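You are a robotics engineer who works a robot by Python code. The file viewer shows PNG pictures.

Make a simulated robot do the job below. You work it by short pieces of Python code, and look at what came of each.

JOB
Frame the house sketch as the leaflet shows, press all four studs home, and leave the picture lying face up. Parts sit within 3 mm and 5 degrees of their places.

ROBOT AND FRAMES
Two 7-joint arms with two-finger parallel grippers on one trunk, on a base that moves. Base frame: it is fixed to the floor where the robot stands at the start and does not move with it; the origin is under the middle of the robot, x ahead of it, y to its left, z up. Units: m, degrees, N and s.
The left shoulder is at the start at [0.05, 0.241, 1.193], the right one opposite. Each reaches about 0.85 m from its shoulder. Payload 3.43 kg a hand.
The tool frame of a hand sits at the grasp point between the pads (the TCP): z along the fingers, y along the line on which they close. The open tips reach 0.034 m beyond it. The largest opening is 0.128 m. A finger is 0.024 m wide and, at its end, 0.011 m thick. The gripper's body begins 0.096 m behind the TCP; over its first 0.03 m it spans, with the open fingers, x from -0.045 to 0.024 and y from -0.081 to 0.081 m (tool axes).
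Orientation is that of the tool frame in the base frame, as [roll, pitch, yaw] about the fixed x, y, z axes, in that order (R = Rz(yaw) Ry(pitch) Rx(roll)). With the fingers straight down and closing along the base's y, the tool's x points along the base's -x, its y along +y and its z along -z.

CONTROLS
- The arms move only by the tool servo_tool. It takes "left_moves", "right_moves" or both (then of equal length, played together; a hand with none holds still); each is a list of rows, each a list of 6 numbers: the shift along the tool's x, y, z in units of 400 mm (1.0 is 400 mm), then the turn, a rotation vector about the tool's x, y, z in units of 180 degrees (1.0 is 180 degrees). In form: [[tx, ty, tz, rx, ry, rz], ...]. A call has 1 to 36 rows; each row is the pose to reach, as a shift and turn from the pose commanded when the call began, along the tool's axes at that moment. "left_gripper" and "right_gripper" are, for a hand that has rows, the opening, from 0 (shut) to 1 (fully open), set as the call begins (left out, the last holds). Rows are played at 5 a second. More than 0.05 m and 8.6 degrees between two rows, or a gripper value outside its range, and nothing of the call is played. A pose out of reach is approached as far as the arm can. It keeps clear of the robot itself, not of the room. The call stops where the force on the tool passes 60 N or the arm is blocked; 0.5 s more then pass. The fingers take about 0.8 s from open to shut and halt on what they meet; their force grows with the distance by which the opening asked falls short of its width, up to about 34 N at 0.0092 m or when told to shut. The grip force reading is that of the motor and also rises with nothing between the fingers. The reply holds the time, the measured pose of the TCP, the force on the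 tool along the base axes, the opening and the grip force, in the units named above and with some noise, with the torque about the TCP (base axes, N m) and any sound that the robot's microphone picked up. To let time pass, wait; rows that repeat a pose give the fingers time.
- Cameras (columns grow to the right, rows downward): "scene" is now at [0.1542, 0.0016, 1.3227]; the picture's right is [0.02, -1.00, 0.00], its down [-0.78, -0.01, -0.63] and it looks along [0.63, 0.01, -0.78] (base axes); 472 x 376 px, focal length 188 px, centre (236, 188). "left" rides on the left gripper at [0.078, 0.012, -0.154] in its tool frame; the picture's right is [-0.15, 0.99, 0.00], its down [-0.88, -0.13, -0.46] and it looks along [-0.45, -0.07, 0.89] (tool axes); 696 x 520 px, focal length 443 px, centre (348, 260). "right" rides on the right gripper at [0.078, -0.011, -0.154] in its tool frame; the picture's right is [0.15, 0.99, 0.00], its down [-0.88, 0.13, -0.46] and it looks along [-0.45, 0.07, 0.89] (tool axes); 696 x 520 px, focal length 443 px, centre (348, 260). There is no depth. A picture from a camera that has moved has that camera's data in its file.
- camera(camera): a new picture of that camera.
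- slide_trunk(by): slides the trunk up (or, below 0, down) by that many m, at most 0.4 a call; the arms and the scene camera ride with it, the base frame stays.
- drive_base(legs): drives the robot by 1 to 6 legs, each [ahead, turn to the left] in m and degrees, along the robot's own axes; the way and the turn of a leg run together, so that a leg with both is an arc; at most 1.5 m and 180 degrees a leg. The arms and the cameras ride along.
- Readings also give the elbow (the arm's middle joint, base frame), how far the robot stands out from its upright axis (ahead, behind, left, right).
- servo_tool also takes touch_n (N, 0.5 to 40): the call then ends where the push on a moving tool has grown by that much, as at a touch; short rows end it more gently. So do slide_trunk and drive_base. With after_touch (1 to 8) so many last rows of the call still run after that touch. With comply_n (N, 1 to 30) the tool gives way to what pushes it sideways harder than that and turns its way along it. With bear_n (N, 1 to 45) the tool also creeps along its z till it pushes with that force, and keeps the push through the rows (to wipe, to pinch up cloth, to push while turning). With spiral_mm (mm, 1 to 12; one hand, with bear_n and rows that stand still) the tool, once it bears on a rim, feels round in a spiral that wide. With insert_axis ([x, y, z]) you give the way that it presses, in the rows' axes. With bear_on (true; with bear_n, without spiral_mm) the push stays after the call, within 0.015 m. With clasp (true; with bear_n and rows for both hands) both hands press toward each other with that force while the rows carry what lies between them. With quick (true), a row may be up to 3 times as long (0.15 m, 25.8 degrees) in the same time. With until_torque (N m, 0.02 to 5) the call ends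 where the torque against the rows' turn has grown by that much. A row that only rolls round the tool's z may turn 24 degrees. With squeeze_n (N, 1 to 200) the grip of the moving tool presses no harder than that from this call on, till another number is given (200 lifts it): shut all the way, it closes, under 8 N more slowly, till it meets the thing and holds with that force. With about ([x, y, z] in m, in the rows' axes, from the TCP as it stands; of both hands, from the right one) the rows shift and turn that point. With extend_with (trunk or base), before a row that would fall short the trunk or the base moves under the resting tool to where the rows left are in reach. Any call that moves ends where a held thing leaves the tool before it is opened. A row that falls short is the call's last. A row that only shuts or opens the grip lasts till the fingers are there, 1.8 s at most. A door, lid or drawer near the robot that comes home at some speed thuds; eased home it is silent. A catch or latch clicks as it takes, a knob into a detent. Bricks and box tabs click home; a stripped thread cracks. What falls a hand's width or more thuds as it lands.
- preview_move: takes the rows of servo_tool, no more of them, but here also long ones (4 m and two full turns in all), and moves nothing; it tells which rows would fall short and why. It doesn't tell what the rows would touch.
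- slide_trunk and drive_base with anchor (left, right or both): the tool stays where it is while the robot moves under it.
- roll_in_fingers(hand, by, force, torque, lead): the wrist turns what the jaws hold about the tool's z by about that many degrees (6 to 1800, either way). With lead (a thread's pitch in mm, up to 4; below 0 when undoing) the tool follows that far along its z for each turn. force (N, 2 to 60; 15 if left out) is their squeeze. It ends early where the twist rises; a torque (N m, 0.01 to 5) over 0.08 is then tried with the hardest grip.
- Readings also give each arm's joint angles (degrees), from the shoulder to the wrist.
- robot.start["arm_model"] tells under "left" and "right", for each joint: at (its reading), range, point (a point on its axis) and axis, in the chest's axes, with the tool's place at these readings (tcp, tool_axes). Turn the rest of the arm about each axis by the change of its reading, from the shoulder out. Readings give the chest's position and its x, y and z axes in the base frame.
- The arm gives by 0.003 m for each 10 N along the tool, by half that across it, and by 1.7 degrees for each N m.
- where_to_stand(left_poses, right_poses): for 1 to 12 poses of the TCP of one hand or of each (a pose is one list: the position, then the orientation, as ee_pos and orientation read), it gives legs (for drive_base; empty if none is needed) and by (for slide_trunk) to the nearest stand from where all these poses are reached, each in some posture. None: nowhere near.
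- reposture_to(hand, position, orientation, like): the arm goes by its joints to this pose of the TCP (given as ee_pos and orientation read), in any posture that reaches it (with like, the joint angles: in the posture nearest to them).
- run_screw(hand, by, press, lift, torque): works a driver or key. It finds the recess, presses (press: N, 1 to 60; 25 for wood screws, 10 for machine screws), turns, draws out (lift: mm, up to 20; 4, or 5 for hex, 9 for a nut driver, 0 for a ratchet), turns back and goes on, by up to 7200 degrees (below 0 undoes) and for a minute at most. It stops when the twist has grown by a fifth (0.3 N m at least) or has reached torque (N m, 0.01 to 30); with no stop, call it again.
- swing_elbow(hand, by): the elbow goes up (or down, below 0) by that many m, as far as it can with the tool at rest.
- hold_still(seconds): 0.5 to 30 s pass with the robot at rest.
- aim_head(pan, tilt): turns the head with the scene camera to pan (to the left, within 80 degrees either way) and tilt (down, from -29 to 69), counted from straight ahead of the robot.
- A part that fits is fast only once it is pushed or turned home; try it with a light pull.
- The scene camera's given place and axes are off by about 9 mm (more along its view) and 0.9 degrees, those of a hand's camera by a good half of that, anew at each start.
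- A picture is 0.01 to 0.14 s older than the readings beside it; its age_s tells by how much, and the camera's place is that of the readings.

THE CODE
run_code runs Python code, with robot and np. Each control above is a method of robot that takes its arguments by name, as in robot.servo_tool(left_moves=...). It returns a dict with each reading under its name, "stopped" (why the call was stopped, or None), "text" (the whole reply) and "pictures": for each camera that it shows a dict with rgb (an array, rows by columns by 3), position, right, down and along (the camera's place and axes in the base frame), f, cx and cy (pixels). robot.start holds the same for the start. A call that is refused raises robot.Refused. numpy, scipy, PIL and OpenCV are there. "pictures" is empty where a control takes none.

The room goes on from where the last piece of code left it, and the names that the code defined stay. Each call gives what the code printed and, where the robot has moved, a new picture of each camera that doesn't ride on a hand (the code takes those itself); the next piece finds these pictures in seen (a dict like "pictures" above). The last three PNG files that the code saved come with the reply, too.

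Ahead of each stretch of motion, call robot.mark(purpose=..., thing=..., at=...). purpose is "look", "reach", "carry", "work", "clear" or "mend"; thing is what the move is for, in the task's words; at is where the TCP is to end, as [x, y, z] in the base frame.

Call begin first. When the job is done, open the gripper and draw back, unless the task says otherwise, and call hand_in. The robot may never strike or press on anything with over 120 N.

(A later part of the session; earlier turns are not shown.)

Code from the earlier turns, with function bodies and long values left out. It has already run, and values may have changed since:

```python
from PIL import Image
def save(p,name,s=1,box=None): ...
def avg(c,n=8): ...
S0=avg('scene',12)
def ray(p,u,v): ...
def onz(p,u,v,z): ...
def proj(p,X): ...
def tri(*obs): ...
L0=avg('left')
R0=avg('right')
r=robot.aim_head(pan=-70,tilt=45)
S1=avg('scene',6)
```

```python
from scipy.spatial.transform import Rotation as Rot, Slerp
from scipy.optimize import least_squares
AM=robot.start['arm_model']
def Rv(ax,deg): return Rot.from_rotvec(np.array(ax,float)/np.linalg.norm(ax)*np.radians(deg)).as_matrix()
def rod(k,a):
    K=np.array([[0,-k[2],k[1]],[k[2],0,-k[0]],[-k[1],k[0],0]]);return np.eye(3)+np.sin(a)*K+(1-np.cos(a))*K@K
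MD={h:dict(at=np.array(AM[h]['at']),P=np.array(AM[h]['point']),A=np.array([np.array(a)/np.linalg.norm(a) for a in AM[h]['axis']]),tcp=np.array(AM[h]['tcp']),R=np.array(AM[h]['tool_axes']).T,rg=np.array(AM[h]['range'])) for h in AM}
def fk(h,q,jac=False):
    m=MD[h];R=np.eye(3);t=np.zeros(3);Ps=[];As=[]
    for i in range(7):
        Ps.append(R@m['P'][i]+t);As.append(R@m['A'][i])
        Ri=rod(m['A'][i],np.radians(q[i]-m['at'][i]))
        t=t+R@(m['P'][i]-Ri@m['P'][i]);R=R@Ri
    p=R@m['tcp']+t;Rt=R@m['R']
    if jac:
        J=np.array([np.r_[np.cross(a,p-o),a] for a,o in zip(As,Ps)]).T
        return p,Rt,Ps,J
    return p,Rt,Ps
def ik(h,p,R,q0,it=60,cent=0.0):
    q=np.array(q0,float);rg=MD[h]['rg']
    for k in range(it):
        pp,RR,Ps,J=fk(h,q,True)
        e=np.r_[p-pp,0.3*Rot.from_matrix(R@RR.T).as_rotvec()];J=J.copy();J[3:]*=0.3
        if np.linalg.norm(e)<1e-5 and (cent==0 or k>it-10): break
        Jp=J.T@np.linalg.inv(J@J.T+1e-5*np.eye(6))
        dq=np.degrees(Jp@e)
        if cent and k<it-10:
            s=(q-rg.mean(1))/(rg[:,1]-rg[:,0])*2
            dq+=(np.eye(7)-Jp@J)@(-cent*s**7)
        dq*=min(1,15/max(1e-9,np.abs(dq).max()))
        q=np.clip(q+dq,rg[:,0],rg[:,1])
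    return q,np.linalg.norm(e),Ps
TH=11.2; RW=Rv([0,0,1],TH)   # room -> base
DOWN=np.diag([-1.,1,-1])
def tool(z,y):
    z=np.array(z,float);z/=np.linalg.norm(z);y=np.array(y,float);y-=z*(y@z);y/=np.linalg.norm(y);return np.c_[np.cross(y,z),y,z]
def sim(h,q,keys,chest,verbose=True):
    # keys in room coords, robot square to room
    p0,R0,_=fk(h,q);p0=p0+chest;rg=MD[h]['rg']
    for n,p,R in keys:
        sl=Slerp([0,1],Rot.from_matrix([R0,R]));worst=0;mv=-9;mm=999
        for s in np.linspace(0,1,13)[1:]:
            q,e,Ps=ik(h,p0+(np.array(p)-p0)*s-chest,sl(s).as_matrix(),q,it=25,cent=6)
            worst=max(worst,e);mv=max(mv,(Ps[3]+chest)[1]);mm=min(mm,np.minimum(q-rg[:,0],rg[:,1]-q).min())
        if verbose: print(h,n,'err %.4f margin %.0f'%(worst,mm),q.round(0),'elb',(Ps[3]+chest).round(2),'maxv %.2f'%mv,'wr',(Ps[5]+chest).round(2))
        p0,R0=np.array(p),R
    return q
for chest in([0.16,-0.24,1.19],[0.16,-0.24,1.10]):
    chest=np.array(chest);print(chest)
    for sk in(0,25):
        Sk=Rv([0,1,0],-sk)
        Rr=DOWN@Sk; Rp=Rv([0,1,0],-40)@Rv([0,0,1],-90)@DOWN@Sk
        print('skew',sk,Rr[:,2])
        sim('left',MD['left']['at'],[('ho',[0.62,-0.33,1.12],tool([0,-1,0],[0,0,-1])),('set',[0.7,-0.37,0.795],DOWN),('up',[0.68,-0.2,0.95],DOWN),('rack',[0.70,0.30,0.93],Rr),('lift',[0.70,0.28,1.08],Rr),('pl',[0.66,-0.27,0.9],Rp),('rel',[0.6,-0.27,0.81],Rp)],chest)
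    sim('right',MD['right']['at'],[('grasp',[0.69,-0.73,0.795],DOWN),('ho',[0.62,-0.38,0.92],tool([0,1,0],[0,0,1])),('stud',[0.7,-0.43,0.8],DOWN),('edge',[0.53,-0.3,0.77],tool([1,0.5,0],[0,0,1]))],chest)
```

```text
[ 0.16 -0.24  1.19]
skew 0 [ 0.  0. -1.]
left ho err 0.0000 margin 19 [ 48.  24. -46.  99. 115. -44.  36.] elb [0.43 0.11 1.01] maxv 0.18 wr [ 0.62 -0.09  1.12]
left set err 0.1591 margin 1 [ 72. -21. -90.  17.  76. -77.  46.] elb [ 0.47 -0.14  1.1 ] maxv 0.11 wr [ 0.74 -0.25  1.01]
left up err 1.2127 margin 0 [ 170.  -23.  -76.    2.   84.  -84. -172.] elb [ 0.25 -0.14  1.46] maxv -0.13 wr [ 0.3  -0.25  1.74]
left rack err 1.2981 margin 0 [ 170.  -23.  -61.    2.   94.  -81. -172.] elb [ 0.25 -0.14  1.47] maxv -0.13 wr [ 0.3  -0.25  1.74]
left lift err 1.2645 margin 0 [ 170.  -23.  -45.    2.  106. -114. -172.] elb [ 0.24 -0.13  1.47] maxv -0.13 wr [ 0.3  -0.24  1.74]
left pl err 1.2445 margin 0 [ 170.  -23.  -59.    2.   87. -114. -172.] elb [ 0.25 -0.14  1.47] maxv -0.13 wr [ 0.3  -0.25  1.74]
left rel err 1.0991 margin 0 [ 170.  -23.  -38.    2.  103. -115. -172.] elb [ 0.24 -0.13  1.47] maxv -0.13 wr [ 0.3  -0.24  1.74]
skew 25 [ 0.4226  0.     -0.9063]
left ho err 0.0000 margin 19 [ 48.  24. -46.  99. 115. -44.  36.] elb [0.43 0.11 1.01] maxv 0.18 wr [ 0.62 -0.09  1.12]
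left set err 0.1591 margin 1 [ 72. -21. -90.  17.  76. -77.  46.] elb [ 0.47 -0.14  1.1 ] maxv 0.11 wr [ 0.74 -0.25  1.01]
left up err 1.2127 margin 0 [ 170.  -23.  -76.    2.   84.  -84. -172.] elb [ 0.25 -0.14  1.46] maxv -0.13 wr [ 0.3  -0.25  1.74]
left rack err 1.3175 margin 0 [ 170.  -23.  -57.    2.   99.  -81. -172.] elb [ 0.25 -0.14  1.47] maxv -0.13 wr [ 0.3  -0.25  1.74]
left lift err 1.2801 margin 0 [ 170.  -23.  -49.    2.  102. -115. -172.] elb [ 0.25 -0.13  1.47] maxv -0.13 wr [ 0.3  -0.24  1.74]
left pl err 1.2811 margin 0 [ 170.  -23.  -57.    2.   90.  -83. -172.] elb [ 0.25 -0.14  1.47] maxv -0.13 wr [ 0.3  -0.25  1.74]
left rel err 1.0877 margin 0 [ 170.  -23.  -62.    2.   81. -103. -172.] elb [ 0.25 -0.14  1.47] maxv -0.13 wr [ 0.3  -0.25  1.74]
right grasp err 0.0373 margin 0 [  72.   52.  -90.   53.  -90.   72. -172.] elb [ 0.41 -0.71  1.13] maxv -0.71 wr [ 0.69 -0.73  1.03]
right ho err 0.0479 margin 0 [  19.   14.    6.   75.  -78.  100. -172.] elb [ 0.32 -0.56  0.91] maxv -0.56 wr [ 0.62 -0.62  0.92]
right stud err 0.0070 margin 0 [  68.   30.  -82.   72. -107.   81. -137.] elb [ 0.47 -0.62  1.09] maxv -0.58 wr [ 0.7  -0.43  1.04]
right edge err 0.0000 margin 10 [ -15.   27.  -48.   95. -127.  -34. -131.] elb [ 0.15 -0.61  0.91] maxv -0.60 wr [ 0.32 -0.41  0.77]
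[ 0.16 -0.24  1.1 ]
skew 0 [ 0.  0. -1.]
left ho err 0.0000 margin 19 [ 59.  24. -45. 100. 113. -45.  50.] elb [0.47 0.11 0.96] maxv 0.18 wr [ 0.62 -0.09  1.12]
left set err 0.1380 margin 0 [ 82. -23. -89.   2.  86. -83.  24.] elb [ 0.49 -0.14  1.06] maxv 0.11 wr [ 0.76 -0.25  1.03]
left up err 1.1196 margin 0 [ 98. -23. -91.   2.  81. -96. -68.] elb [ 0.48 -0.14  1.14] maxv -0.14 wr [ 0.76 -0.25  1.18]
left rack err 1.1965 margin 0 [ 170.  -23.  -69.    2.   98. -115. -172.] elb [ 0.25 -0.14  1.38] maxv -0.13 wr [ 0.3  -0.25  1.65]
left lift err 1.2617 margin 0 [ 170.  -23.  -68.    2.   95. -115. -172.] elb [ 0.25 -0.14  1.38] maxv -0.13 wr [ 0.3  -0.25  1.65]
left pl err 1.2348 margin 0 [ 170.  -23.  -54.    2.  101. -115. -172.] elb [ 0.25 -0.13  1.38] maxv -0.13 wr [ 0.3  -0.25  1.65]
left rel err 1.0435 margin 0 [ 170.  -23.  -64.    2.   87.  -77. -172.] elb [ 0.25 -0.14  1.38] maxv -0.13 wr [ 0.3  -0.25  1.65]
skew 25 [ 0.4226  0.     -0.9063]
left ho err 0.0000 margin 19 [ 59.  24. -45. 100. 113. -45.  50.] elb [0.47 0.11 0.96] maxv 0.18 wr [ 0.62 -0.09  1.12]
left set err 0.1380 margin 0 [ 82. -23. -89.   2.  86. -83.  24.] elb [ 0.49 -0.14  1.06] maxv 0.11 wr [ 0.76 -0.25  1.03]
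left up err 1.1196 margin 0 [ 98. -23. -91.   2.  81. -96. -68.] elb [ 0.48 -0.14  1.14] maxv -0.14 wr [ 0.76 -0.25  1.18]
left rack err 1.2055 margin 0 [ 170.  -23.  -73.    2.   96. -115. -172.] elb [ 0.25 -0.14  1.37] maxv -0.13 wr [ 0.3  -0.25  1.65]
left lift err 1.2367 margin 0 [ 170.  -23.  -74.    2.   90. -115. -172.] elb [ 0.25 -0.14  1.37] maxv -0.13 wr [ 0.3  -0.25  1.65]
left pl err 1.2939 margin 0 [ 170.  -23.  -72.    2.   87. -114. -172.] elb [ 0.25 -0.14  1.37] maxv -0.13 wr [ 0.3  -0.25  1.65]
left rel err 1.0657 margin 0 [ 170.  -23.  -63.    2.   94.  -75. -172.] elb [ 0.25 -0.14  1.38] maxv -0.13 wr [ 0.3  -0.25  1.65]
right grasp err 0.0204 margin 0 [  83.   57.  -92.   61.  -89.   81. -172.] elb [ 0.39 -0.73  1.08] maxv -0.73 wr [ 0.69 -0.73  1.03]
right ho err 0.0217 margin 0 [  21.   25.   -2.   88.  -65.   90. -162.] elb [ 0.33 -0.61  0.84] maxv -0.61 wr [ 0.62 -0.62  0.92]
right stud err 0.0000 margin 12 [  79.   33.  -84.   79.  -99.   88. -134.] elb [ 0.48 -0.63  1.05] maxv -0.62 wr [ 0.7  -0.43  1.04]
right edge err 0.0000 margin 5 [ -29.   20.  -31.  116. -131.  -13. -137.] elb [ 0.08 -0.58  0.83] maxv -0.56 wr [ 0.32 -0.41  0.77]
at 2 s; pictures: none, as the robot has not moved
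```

```python
YL=Rv([0,0,1],-90)@DOWN  # fingers down, closing along u, camera on the left
for chest in([0.18,-0.22,1.19],[0.18,-0.22,1.12]):
    chest=np.array(chest);print(chest)
    for sk in(0,20):
        Sk=Rv([0,1,0],-sk)
        Rr=DOWN@Sk; Rp=Rv([0,1,0],-40)@YL@Sk
        sim('left',MD['left']['at'],[('ho',[0.55,-0.28,1.04],Rv([1,0,0],-90)@YL),('set',[0.61,-0.21,0.795],YL),('up',[0.62,-0.15,0.98],YL),('rack',[0.70,0.30,0.93],Rr),('lift',[0.70,0.28,1.08],Rr),('pl',[0.66,-0.25,0.9],Rp),('rel',[0.6,-0.25,0.81],Rp)],chest)
    sim('right',MD['right']['at'],[('grasp',[0.61,-0.68,0.795],YL),('ho',[0.55,-0.28,0.96],Rv([1,0,0],90)@YL),('stud',[0.7,-0.43,0.8],YL),('stud',[0.77,-0.25,0.8],YL),('stud',[0.7,-0.15,0.8],YL),('edge',[0.53,-0.3,0.77],tool([1,0.5,0],[0,0,1]))],chest)
def legs_end(legs,h=0.1,p=(0.0028,-0.0028)):
    p=np.array(p)
    for d,a in legs:
        for k in range(100):
            h+=a/200;p=p+d/100*np.array([np.cos(np.radians(h)),np.sin(np.radians(h))]);h+=a/200
    return p,h
tg=(RW@[0.18,-0.22,0])[:2]
s=least_squares(lambda x:legs_end([[0.09,x[0]],[x[1],0],[0.05,11.1-x[0]]])[0]-tg,[-50,0.15]).x
LEGS=[[0.09,float(s[0])],[float(s[1]),0],[0.05,float(11.1-s[0])]];print(LEGS,tg)
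```

```text
[ 0.18 -0.22  1.19]
left ho err 0.0000 margin 9 [ 35.  38. -54. 115. 122. -33. -67.] elb [0.38 0.2  0.99] maxv 0.26 wr [ 0.55 -0.04  1.04]
left set err 0.0000 margin 28 [ 70.  13. -94.  86.  71. -81. -14.] elb [0.52 0.07 1.08] maxv 0.22 wr [ 0.61 -0.21  1.03]
left up err 0.0000 margin 29 [ 99.  25. -96.  99.  98. -86. -16.] elb [0.52 0.13 1.23] maxv 0.13 wr [ 0.62 -0.15  1.22]
left rack err 0.0000 margin 29 [ 90.  60. -95.  61.  92. -86.   0.] elb [0.4  0.28 1.19] maxv 0.29 wr [0.7  0.3  1.17]
left lift err 0.0000 margin 14 [ 112.   56. -103.   59.   97. -101.    2.] elb [0.41 0.27 1.26] maxv 0.28 wr [0.7  0.28 1.32]
left pl err 0.0000 margin 18 [  88.    6. -108.  105.   44.  -83.   19.] elb [0.54 0.03 1.17] maxv 0.28 wr [ 0.51 -0.25  1.08]
left rel err 0.0000 margin 24 [  67.    6. -108.  106.   23.  -91.   20.] elb [0.51 0.04 1.06] maxv 0.04 wr [ 0.45 -0.25  0.99]
left ho err 0.0000 margin 9 [ 35.  38. -54. 115. 122. -33. -67.] elb [0.38 0.2  0.99] maxv 0.26 wr [ 0.55 -0.04  1.04]
left set err 0.0000 margin 28 [ 70.  13. -94.  86.  71. -81. -14.] elb [0.52 0.07 1.08] maxv 0.22 wr [ 0.61 -0.21  1.03]
left up err 0.0000 margin 29 [ 99.  25. -96.  99.  98. -86. -16.] elb [0.52 0.13 1.23] maxv 0.13 wr [ 0.62 -0.15  1.22]
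left rack err 0.0000 margin 31 [ 82.  77. -87.  84.  86. -65.   8.] elb [0.32 0.32 1.18] maxv 0.32 wr [0.62 0.3  1.15]
left lift err 0.0000 margin 26 [ 97.  73. -79.  84.  87. -89.  10.] elb [0.34 0.31 1.21] maxv 0.32 wr [0.62 0.28 1.3 ]
left pl err 0.0000 margin 18 [ 73.  24. -96. 114.  29. -67.   5.] elb [0.51 0.13 1.1 ] maxv 0.32 wr [ 0.52 -0.17  1.07]
left rel err 0.0000 margin 29 [ 48.  24. -91. 115.   8. -70.   1.] elb [0.45 0.13 1.  ] maxv 0.13 wr [ 0.46 -0.17  0.98]
right grasp err 0.0000 margin 10 [ 65.  71. -87.  88. -98.  69. -72.] elb [ 0.34 -0.75  1.14] maxv -0.73 wr [ 0.61 -0.68  1.03]
right ho err 0.0000 margin 38 [  34.   57.  -64.  106.  -19.   46. -110.] elb [ 0.34 -0.71  1.04] maxv -0.71 wr [ 0.55 -0.52  0.96]
right stud err 0.0000 margin 38 [ 76.  35. -96.  79. -99.  74. -44.] elb [ 0.49 -0.62  1.12] maxv -0.62 wr [ 0.7  -0.43  1.04]
right stud err 0.0000 margin 17 [ 75.  -6. -93.  30. -96.  76. -53.] elb [ 0.53 -0.41  1.11] maxv -0.41 wr [ 0.77 -0.25  1.04]
right stud err 0.0000 margin 11 [  74.  -12.  -95.   42. -100.   77.  -35.] elb [ 0.52 -0.38  1.11] maxv -0.38 wr [ 0.7  -0.15  1.04]
right edge err 0.2670 margin 0 [  69.  -23. -147.  110. -164.  115.   90.] elb [ 0.49 -0.33  1.07] maxv -0.33 wr [ 0.27 -0.22  0.9 ]
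[ 0.18 -0.22  1.12]
left ho err 0.0000 margin 10 [ 46.  41. -55. 121. 119. -30. -52.] elb [0.41 0.21 0.96] maxv 0.26 wr [ 0.55 -0.04  1.04]
left set err 0.0000 margin 24 [ 81.  14. -95.  92.  81. -83. -11.] elb [0.53 0.08 1.07] maxv 0.22 wr [ 0.61 -0.21  1.03]
left up err 0.0000 margin 26 [109.  24. -97.  96. 108. -89. -19.] elb [0.51 0.13 1.21] maxv 0.13 wr [ 0.62 -0.15  1.22]
left rack err 0.0000 margin 22 [ 102.   60. -101.   60.   95.  -92.   -0.] elb [0.4  0.28 1.15] maxv 0.28 wr [0.7  0.3  1.17]
left lift err 0.0000 margin 8 [ 122.   50. -110.   49.  102. -107.   -3.] elb [0.42 0.25 1.23] maxv 0.28 wr [0.7  0.28 1.32]
left pl err 0.0000 margin 13 [ 101.    6. -107.  108.   56.  -82.   19.] elb [0.54 0.03 1.17] maxv 0.27 wr [ 0.51 -0.25  1.08]
left rel err 0.0000 margin 25 [  85.    3. -111.  113.   40.  -90.   28.] elb [0.54 0.02 1.09] maxv 0.03 wr [ 0.45 -0.25  0.99]
left ho err 0.0000 margin 10 [ 46.  41. -55. 121. 119. -30. -52.] elb [0.41 0.21 0.96] maxv 0.26 wr [ 0.55 -0.04  1.04]
left set err 0.0000 margin 24 [ 81.  14. -95.  92.  81. -83. -11.] elb [0.53 0.08 1.07] maxv 0.22 wr [ 0.61 -0.21  1.03]
left up err 0.0000 margin 26 [109.  24. -97.  96. 108. -89. -19.] elb [0.51 0.13 1.21] maxv 0.13 wr [ 0.62 -0.15  1.22]
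left rack err 0.0000 margin 28 [ 95.  77. -90.  84.  88. -75.   8.] elb [0.32 0.32 1.13] maxv 0.32 wr [0.62 0.3  1.15]
left lift err 0.0000 margin 20 [114.  69. -88.  77.  90. -95.   8.] elb [0.35 0.3  1.17] maxv 0.32 wr [0.62 0.28 1.3 ]
left pl err 0.0000 margin 17 [ 87.  24. -97. 118.  41. -69.   7.] elb [0.52 0.13 1.1 ] maxv 0.31 wr [ 0.52 -0.17  1.07]
left rel err 0.0000 margin 21 [ 64.  24. -96. 123.  19. -76.   8.] elb [0.49 0.13 0.99] maxv 0.13 wr [ 0.46 -0.17  0.98]
right grasp err 0.0000 margin 10 [ 76.  75. -89.  93. -94.  78. -71.] elb [ 0.33 -0.76  1.1 ] maxv -0.73 wr [ 0.61 -0.68  1.03]
right ho err 0.0000 margin 29 [  46.   63.  -69.  115.  -14.   41. -105.] elb [ 0.35 -0.73  1.02] maxv -0.73 wr [ 0.55 -0.52  0.96]
right stud err 0.0000 margin 30 [ 85.  37. -98.  85. -93.  79. -42.] elb [ 0.49 -0.63  1.09] maxv -0.63 wr [ 0.7  -0.43  1.04]
right stud err 0.0000 margin 22 [ 83.  -1. -96.  41. -90.  81. -48.] elb [ 0.54 -0.43  1.08] maxv -0.43 wr [ 0.77 -0.25  1.04]
right stud err 0.0000 margin 14 [ 83.  -9. -96.  50. -92.  82. -31.] elb [ 0.53 -0.39  1.08] maxv -0.39 wr [ 0.7  -0.15  1.04]
right edge err 0.2448 margin 0 [  79.  -23. -147.  124. -164.  115.   93.] elb [ 0.5  -0.33  1.05] maxv -0.33 wr [ 0.27 -0.26  0.87]
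[[0.09, -52.642538871299564], [0.15483928160681112, 0], [0.05, 63.742538871299566]] [ 0.2193 -0.1808]
at 2 s; pictures: none, as the robot has not moved
```

```python
tg=(RW@[0.19,-0.26,0])[:2]
s=least_squares(lambda x:legs_end([[0.10,x[0]],[x[1],0],[0.05,11.1-x[0]]])[0]-tg,[-50,0.15]).x
LEGS=[[0.10,float(s[0])],[float(s[1]),0],[0.05,float(11.1-s[0])]];print(LEGS,tg)
robot.mark(purpose='reach',thing='stand at the table, in reach of frame and rack',at=(RW@[0.19+0.36,-0.26-0.25,1.02]).tolist())
robot.aim_head(pan=0,tilt=48)
r=robot.drive_base(legs=LEGS);print(r['text'])
ST=r
S2=avg('scene',10);save(S2,'a.png',3)
L1=avg('left',4);R1=avg('right',4);save(L1,'b.png',1.5);save(R1,'c.png',1.5)
```

```text
[[0.1, -55.5663180944513], [0.18559457842763824, 0], [0.05, 66.6663180944513]] [ 0.2369 -0.2181]
t: 10.6
left_ee_pos: [0.6322, -0.0357, 1.0932]
left_orientation: [-180.0, 0.0, -169.4]
left_wrist_force: [0.0, 0.2, -0.1]
left_ft_torque: [0.03, 0.04, 0.0]
left_finger_gap: 0.1278
left_grasp_force: 0.2
left_joint angles: [99.6, 29.4, -77.2, 99.9, 101.7, -105.6, 73.1]
left_elbow: [0.4814, 0.2111, 1.2445]
right_ee_pos: [0.6346, -0.3958, 1.0204]
right_orientation: [-180.0, 0.1, -169.5]
right_wrist_force: [0.2, 0.5, -0.1]
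right_ft_torque: [0.03, -0.01, 0.03]
right_finger_gap: 0.128
right_grasp_force: 0.0
right_joint angles: [66.6, 55.3, -49.3, 124.5, -89.2, 114.6, -115.3]
right_elbow: [0.5447, -0.6569, 1.1283]
trunk travel left (down, up): [-0.364, 0.037]
robot x, y, heading: [0.2315, -0.216, 10.5]
stands out: [0.472, 0.28, 0.44, 0.558]
chest position: [0.2318, -0.2191, 1.1932]
chest axes: [[0.9832, 0.1826, 0.0002], [-0.1826, 0.9832, 0.0002], [-0.0002, -0.0002, 1.0]]
head pan, tilt: [0.0, 48.0]
at 11 s; pictures: scene, a.png, b.png, c.png
```

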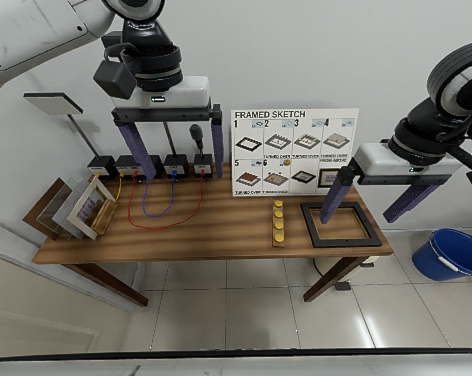

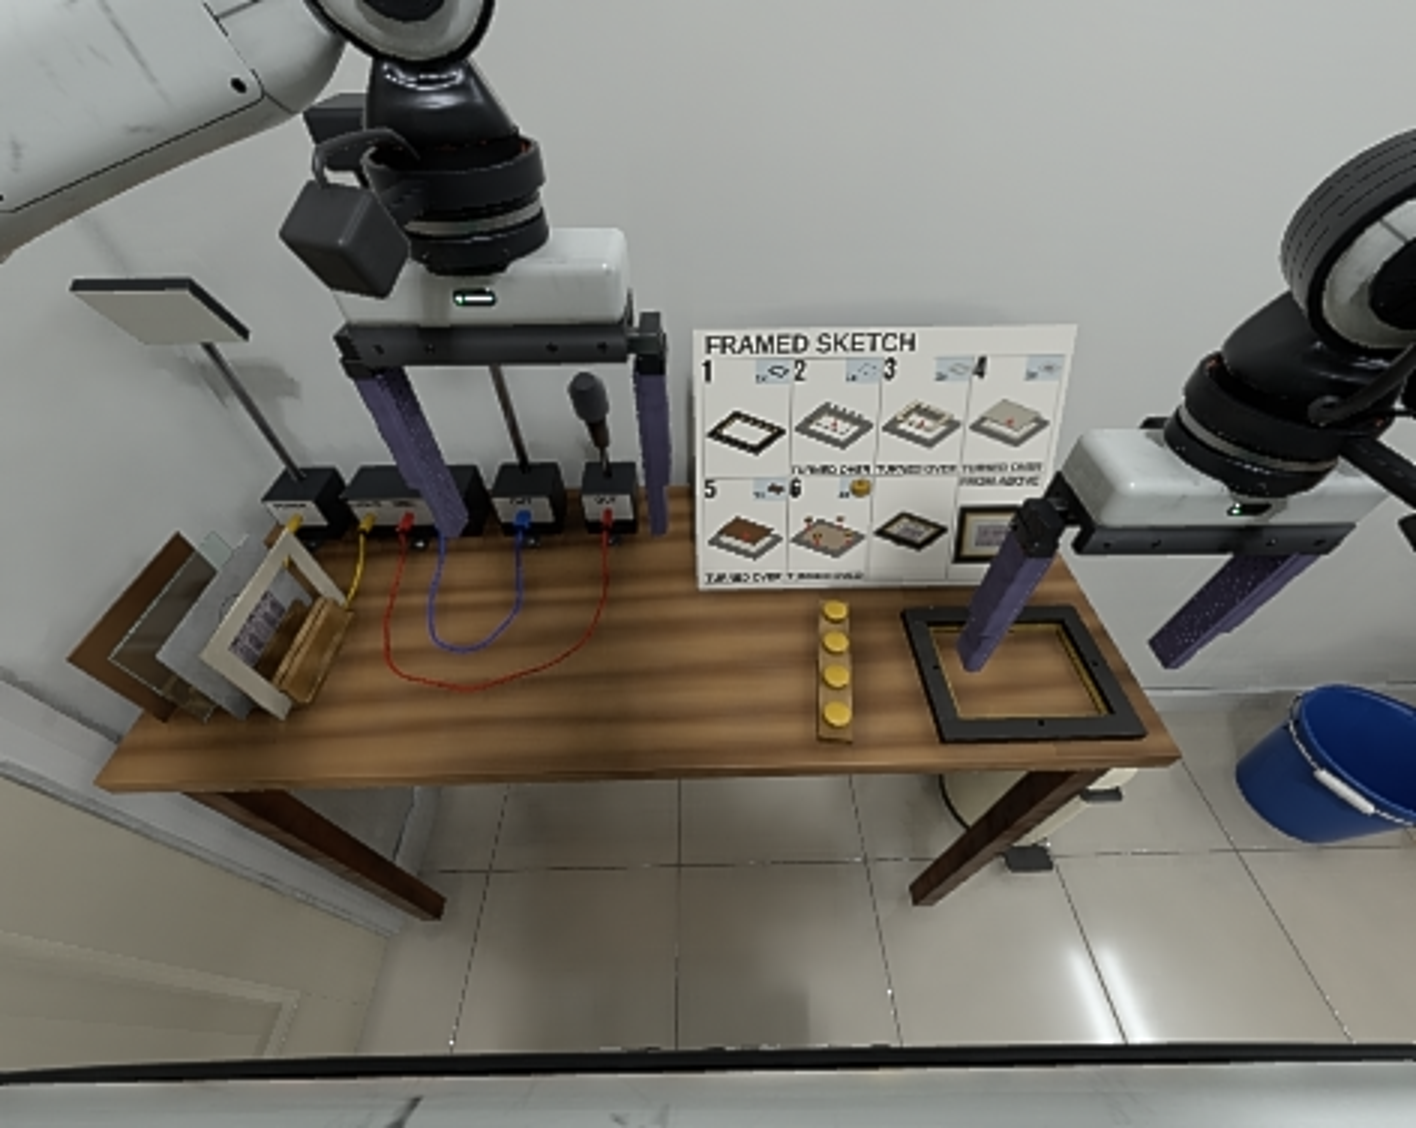

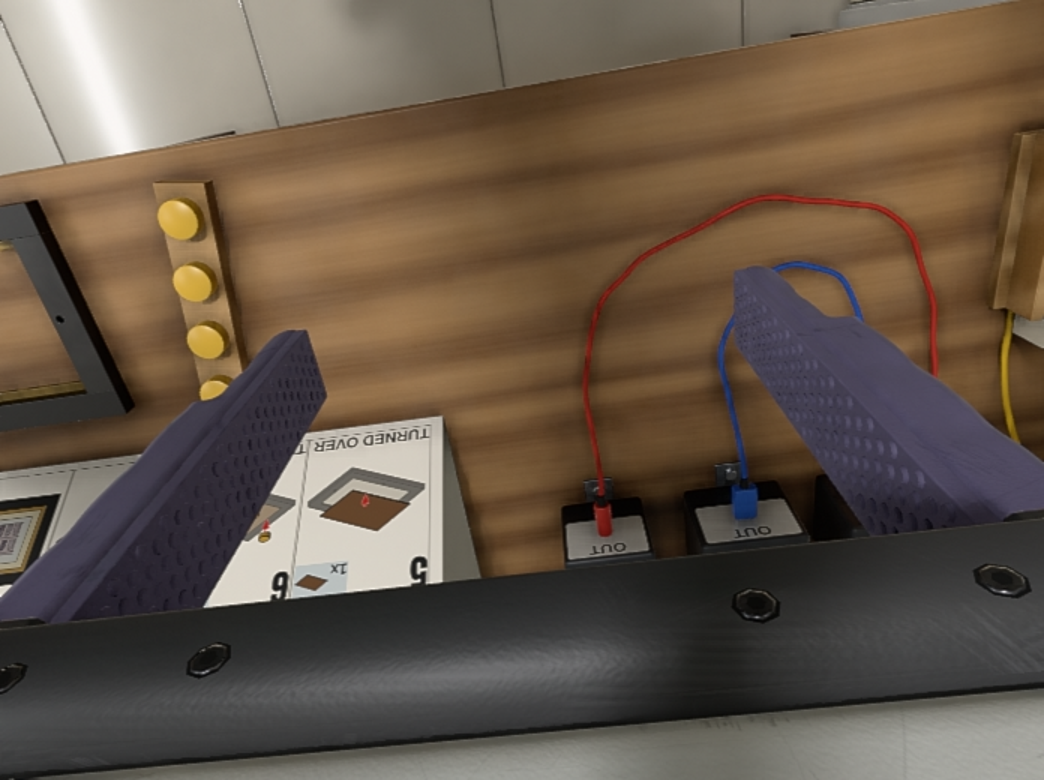

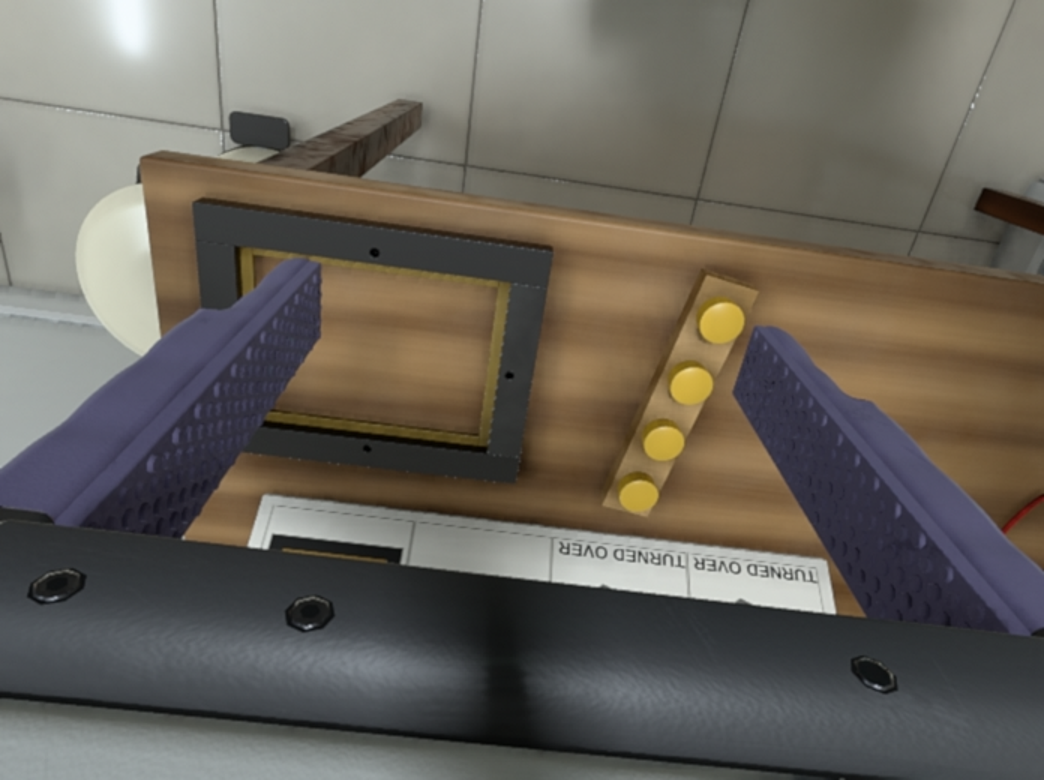

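```python
L1=avg('left',10);R1=avg('right',10)
save(R1,'a.png',5,(115,115,385,335));save(L1,'b.png',6,(0,105,180,300));save(S2,'c.png',12,(15,165,125,255))
```

```text
at 11 s; pictures: a.png, b.png, c.png
```

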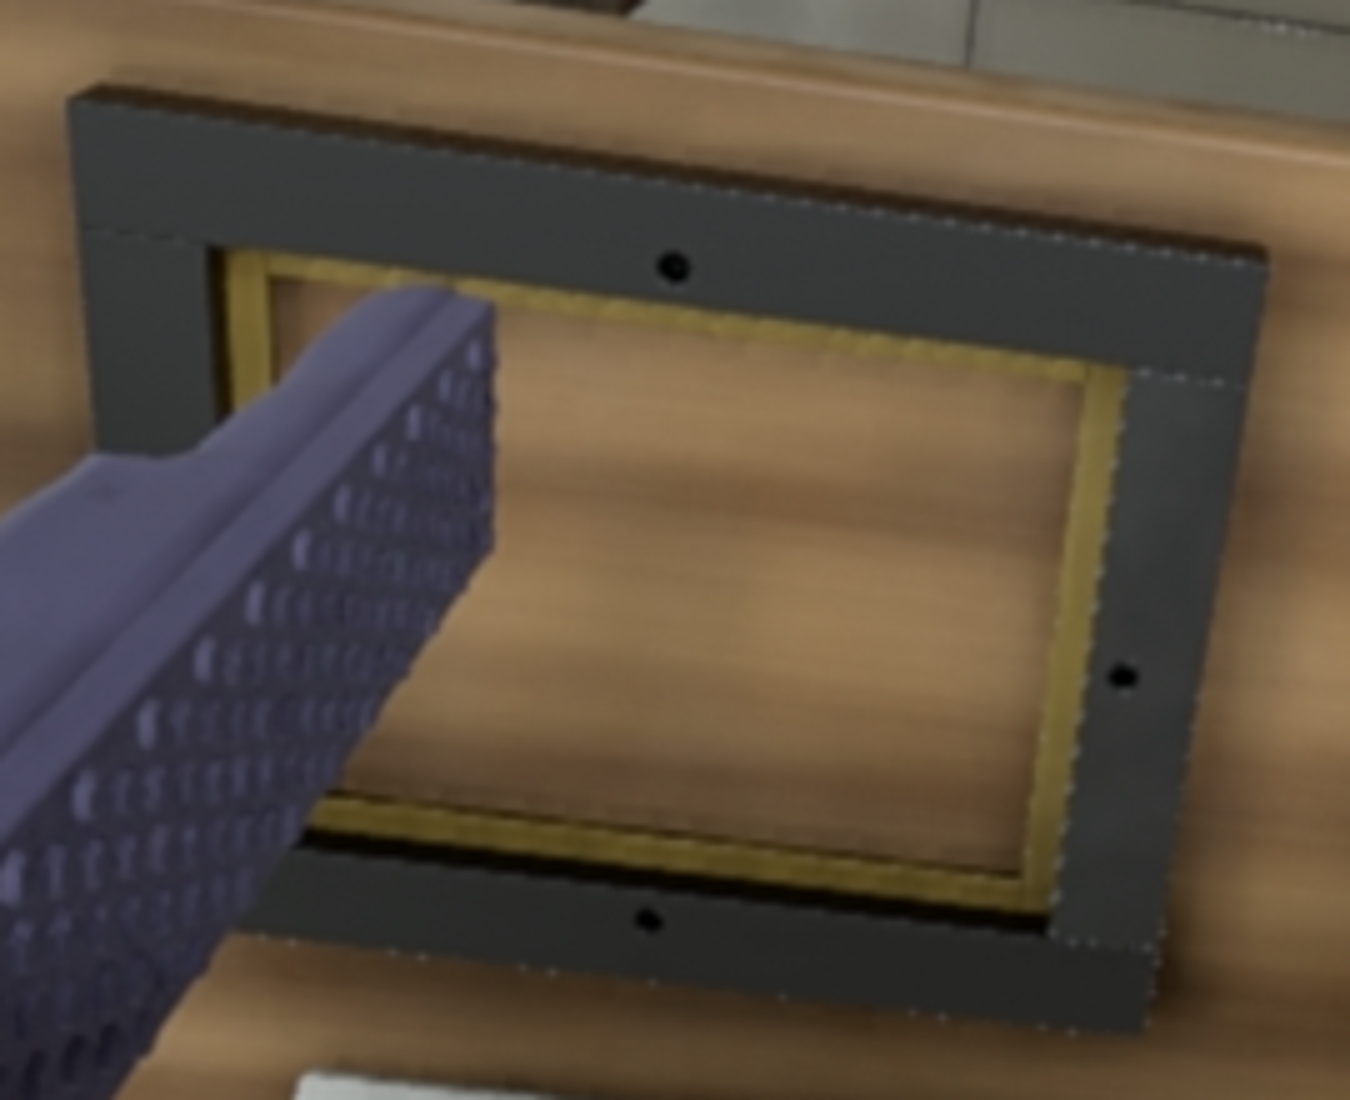

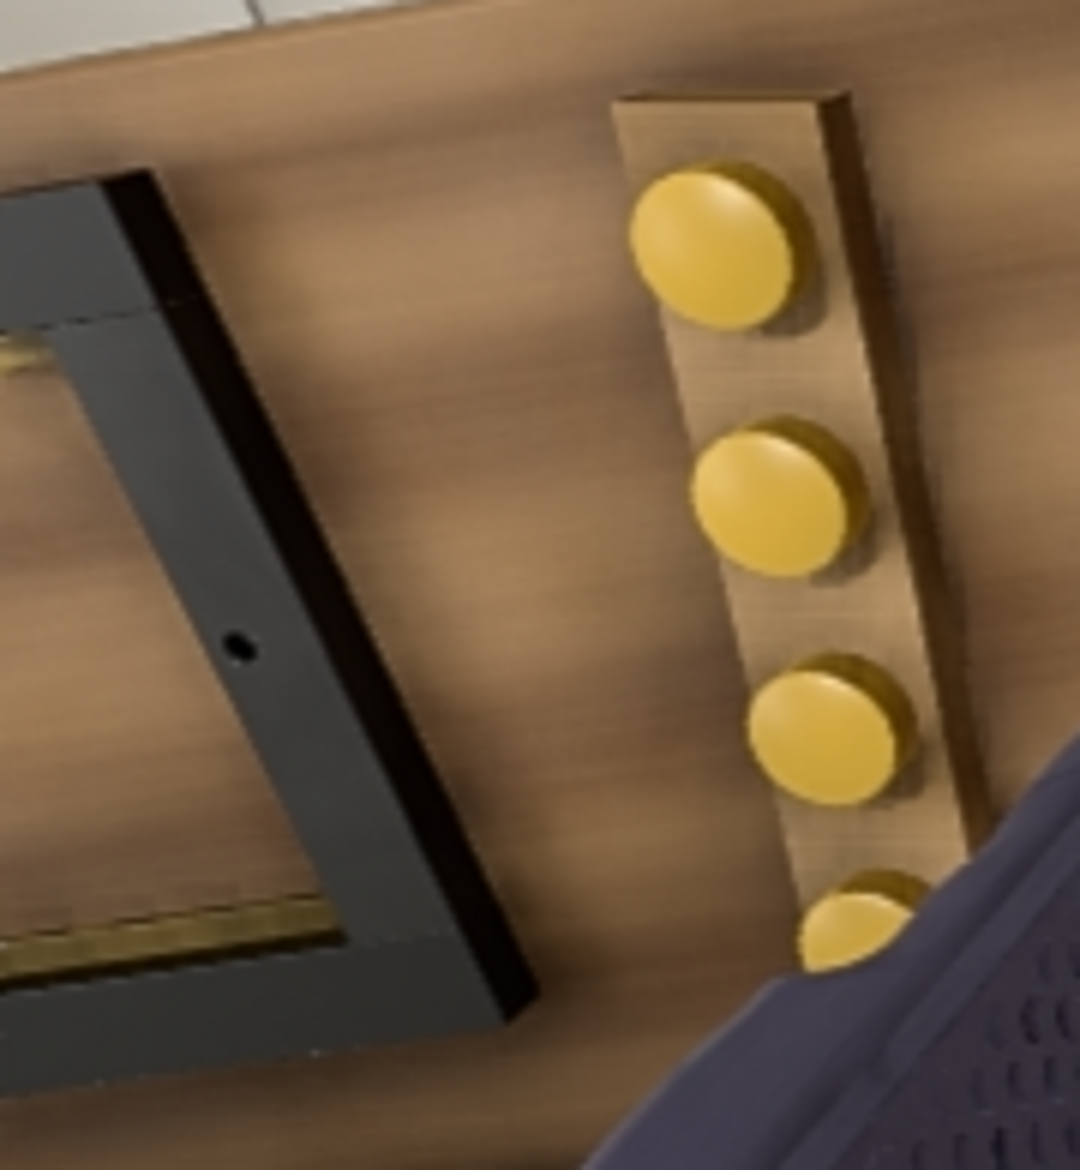

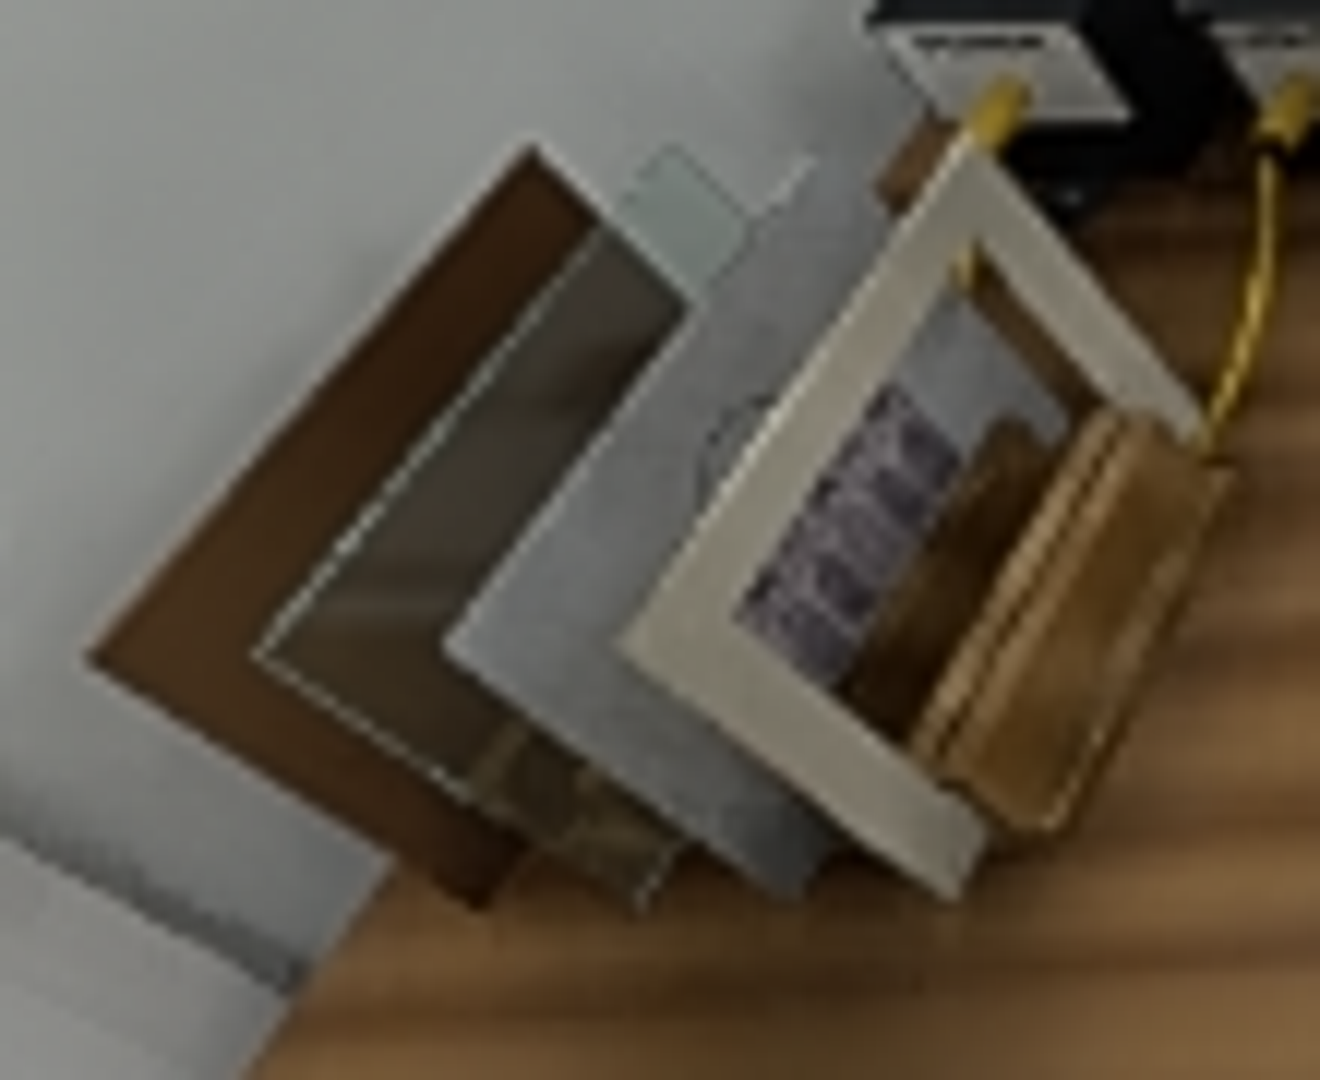

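```python
def room(X): return np.asarray(X)@RW
def base(X): return np.asarray(X,float)@RW.T
def px(box,s,u,v): return (box[0]+u/s, box[1]+v/s)
bR=(115,115);bL=(0,105)
for n,a,b in[('NLo',(1268,265),(100,181)),('NLi',(1130,372),(48,332)),('hole',(1123,677),(238,646)),('FLi',(1050,937),(347,942)),('FLo',(1145,1034),(508,1025)),('NLbot',(1265,248),(152,168))]:
    X,e=tri((R1,*px(bR,5,*a)),(L1,*px(bL,6,*b)));print(n,room(X),e)
for n,a,b in[('s1',(721,323),(712,250)),('s2',(691,385),(770,503)),('s3',(663,441),(823,737))]:
    X,e=tri((R1,a[0]/1.5,a[1]/1.5),(L1,*px(bL,6,*b)));print(n,room(X),e)
for n,a in dict(NRo=(68,101),NLo=(1268,265),FLo=(1145,1034),NRi=(207,245),NLi=(1130,372),FLi=(1050,937),hN=(673,267),hL=(1123,677),hF=(648,919)).items(): print(n,room(onz(R1,*px(bR,5,*a),0.775)))
for n,a,b in[('back TN',(92,597),(84,658)),('back TF',(188,318),(533,143)),('back BN',(255,808),(478,912)),('glass TN',(203,587),(255,655)),('glass TF',(303,305),(672,143)),('sk TN',(328,567),(443,648)),('mat TN',(440,555),(618,645)),('mat BN',(563,768),(953,902))]:
    X,e=tri((S0,*px((95,105),9,*a)),(S2,*px((15,165),12,*b)));print(n,room(X),e)
print('edge',[room(onz(R1,u/1.5,v/1.5,0.76)) for u,v in[(141,158),(560,212),(1040,283)]],[room(onz(L1,u/1.5,v/1.5,0.76)) for u,v in[(0,177),(505,88),(1000,6)]])
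save(S2,'a.png',10,(225,103,365,203));save(np.ascontiguousarray(L1['rgb'][::-1,::-1]),'b.png',4,(376,100,696,260))
```

```text
NLo [ 0.5741 -0.4904  0.7899] [0.0026, 0.0026]
NLi [ 0.5968 -0.5119  0.7898] [0.0026, 0.0026]
hole [ 0.6563 -0.5054  0.7912] [0.0022, 0.0022]
FLi [ 0.7165 -0.5127  0.7915] [0.0023, 0.0023]
FLo [ 0.7387 -0.4904  0.7905] [0.0027, 0.0027]
NLbot [ 0.5746 -0.4903  0.7769] [0.0026, 0.0026]
s1 [ 0.5994 -0.3857  0.8031] [0.0026, 0.0026]
s2 [ 0.6425 -0.3928  0.8026] [0.0027, 0.0027]
s3 [ 0.6858 -0.4004  0.8015] [0.0031, 0.0031]
NRo [ 0.575  -0.7025  0.775 ]
NLo [ 0.5754 -0.4886  0.775 ]
FLo [ 0.7463 -0.4886  0.775 ]
NRi [ 0.5978 -0.6798  0.775 ]
NLi [ 0.5989 -0.5109  0.775 ]
FLi [ 0.7244 -0.5118  0.775 ]
hN [ 0.5904 -0.596   0.775 ]
hL [ 0.6616 -0.5042  0.775 ]
hF [ 0.7314 -0.5963  0.775 ]
back TN [0.616  0.2937 0.9087] [0.0009, 0.0009]
back TF [0.7787 0.299  0.9047] [0.0006, 0.0006]
back BN [0.616  0.2937 0.7895] [0.0012, 0.0012]
glass TN [0.6176 0.2597 0.9062] [0.0006, 0.0006]
glass TF [0.7685 0.2503 0.9131] [0.0003, 0.0003]
sk TN [0.6178 0.2179 0.9081] [0.0007, 0.0007]
mat TN [0.6189 0.1814 0.9067] [0.0006, 0.0006]
mat BN [0.6203 0.1781 0.7836] [0.0013, 0.0013]
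edge [array([ 0.5565, -0.7374,  0.76  ]), array([ 0.5542, -0.4869,  0.76  ]), array([ 0.557 , -0.1731,  0.76  ])] [array([ 0.5597, -0.5226,  0.76  ]), array([ 0.5592, -0.16  ,  0.76  ]), array([0.5617, 0.1588, 0.76  ])]
at 11 s; pictures: a.png, b.png
```

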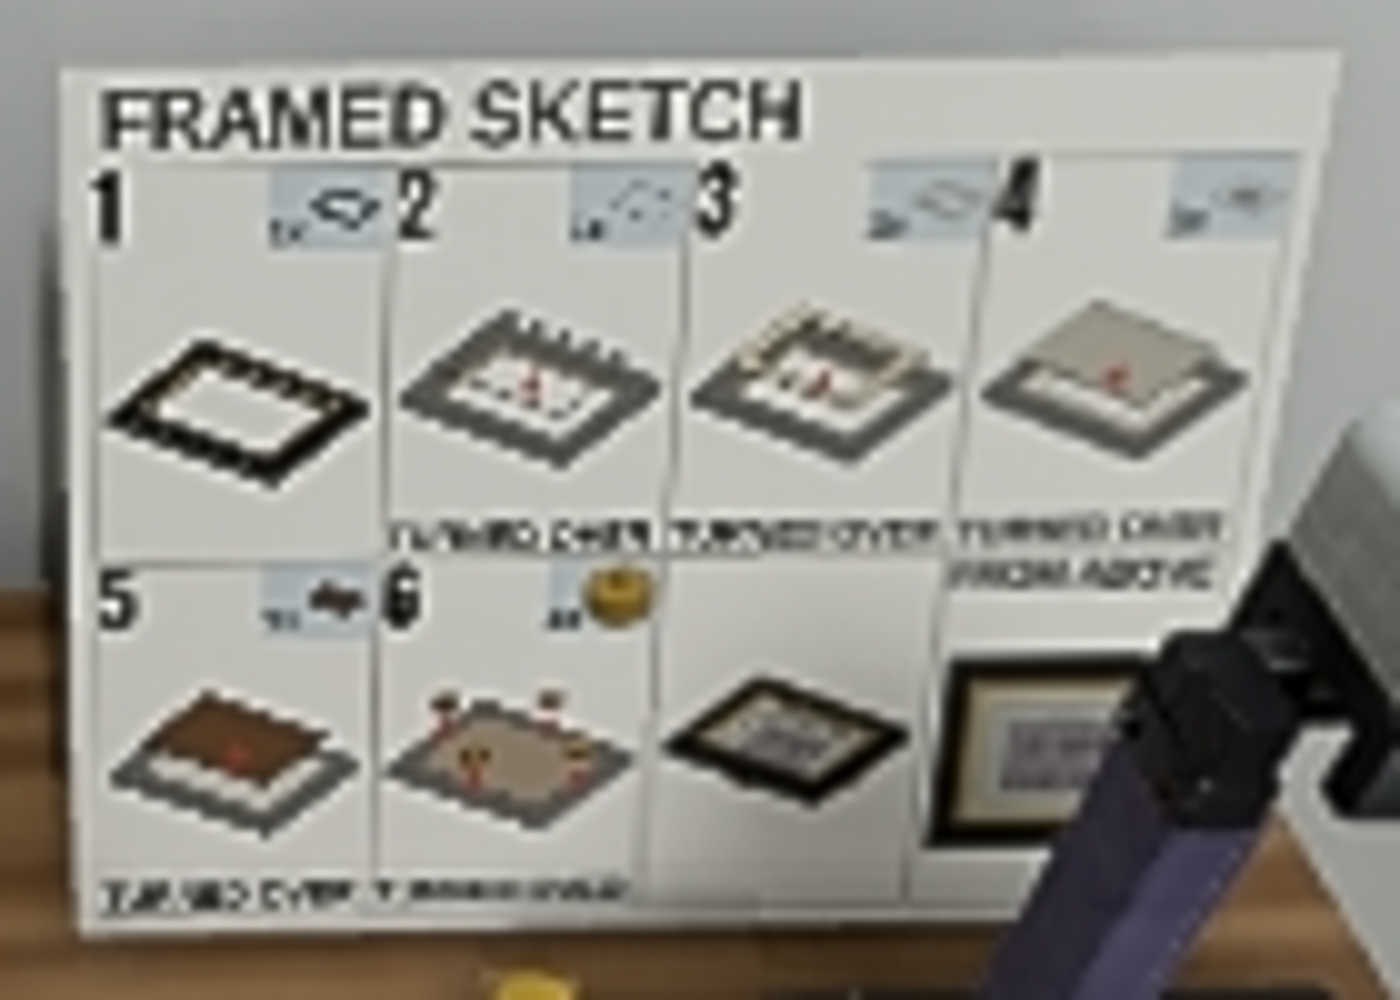

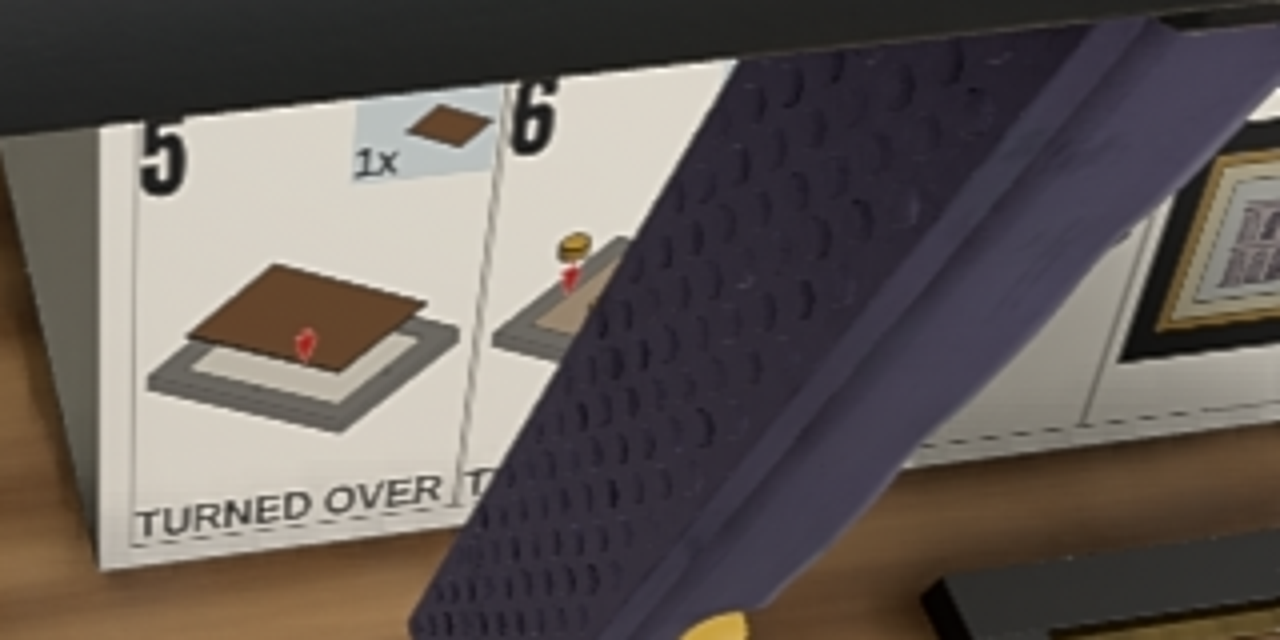

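```python
from PIL import ImageDraw
import cv2
def pose(r,h): return np.array(r[h+'_ee_pos']),Rot.from_euler('xyz',r[h+'_orientation'],degrees=True).as_matrix()
print(robot.camera(camera='left').keys())
MOUNT={}
for h,ps in(('left',[(L0,robot.start),(L1,ST)]),('right',[(R0,robot.start),(R1,ST)])):
    for p,r in ps:
        t,R=pose(r,h);C=np.c_[p['right'],p['down'],p['along']]
        print(h,R.T@(p['position']-t),(R.T@C).T.ravel())
def crop(p,c,w,s,marks=(),lines=()):
    x0,y0=int(round(c[0]-w/2)),int(round(c[1]-w/2))
    im=Image.fromarray(p['rgb']).crop((x0,y0,x0+w,y0+w)).resize((w*s,w*s),Image.BICUBIC);d=ImageDraw.Draw(im)
    for k in range(w):
        if (x0+k)%10==0: d.line([(k*s,0),(k*s,8)],fill='yellow');d.text((k*s+2,8),str(x0+k),fill='yellow')
        if (y0+k)%10==0: d.line([(0,k*s),(8,k*s)],fill='yellow');d.text((10,k*s-4),str(y0+k),fill='yellow')
    for m in marks:
        a,b=(m[0]-x0)*s,(m[1]-y0)*s;d.ellipse([a-2,b-2,a+2,b+2],fill='red')
    for l in lines: d.line([((m[0]-x0)*s,(m[1]-y0)*s) for m in l],fill='lime')
    return im
def sheet(ims,name,nc=None):
    nc=nc or len(ims);w,h=ims[0].size;o=Image.new('RGB',(w*nc,h*((len(ims)+nc-1)//nc)))
    for i,m in enumerate(ims):o.paste(m,(w*(i%nc),h*(i//nc)))
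    o.save(name)
ims=[]
for h,p in(('left',L0),('right',R0)):
    t,R=pose(robot.start,h)
    for sy in(-1,1):
        m=proj(p,[t+R@[sx*0.012,sy*0.064,0.034] for sx in(1,-1)]);print(h,m.ravel())
        c=(m.mean(0)/10).round()*10;print(c-40)
        ims.append(crop(p,c,80,8,m))
sheet(ims,'a.png',2)
print([robot.camera(camera='left')['pictures']['left']['position'] for _ in range(4)])
```

```text
dict_keys(['stopped', 'text', 'taken', 'pictures'])
left [ 0.0775  0.0121 -0.1549] [-0.1446  0.9894  0.0014 -0.8803 -0.128  -0.4567 -0.4517 -0.0674  0.8897]
left [ 0.0752  0.0119 -0.1544] [-0.1466  0.9892  0.0001 -0.8803 -0.1304 -0.456  -0.4511 -0.0669  0.8899]
right [ 0.0762 -0.01   -0.1534] [ 0.1473  0.9891  0.0012 -0.8809  0.1317 -0.4547 -0.4499  0.0659  0.8906]
right [ 0.0752 -0.0117 -0.1525] [ 0.1475  0.9891 -0.0013 -0.8818  0.1308 -0.4532 -0.448   0.0679  0.8915]
left [204.7074 218.7358 219.1844 264.6883]
[170. 200.]
left [487.5992 179.4811 487.7231 229.4424]
[450. 160.]
right [203.5689 177.4557 203.5279 228.0192]
[160. 160.]
right [489.4241 218.1877 474.788  264.6546]
[440. 200.]
[array([ 0.5561, -0.0378,  1.2476]), array([ 0.5561, -0.0378,  1.2476]), array([ 0.5561, -0.0378,  1.2476]), array([ 0.5561, -0.0378,  1.2476])]
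at 11 s; pictures: a.png
```

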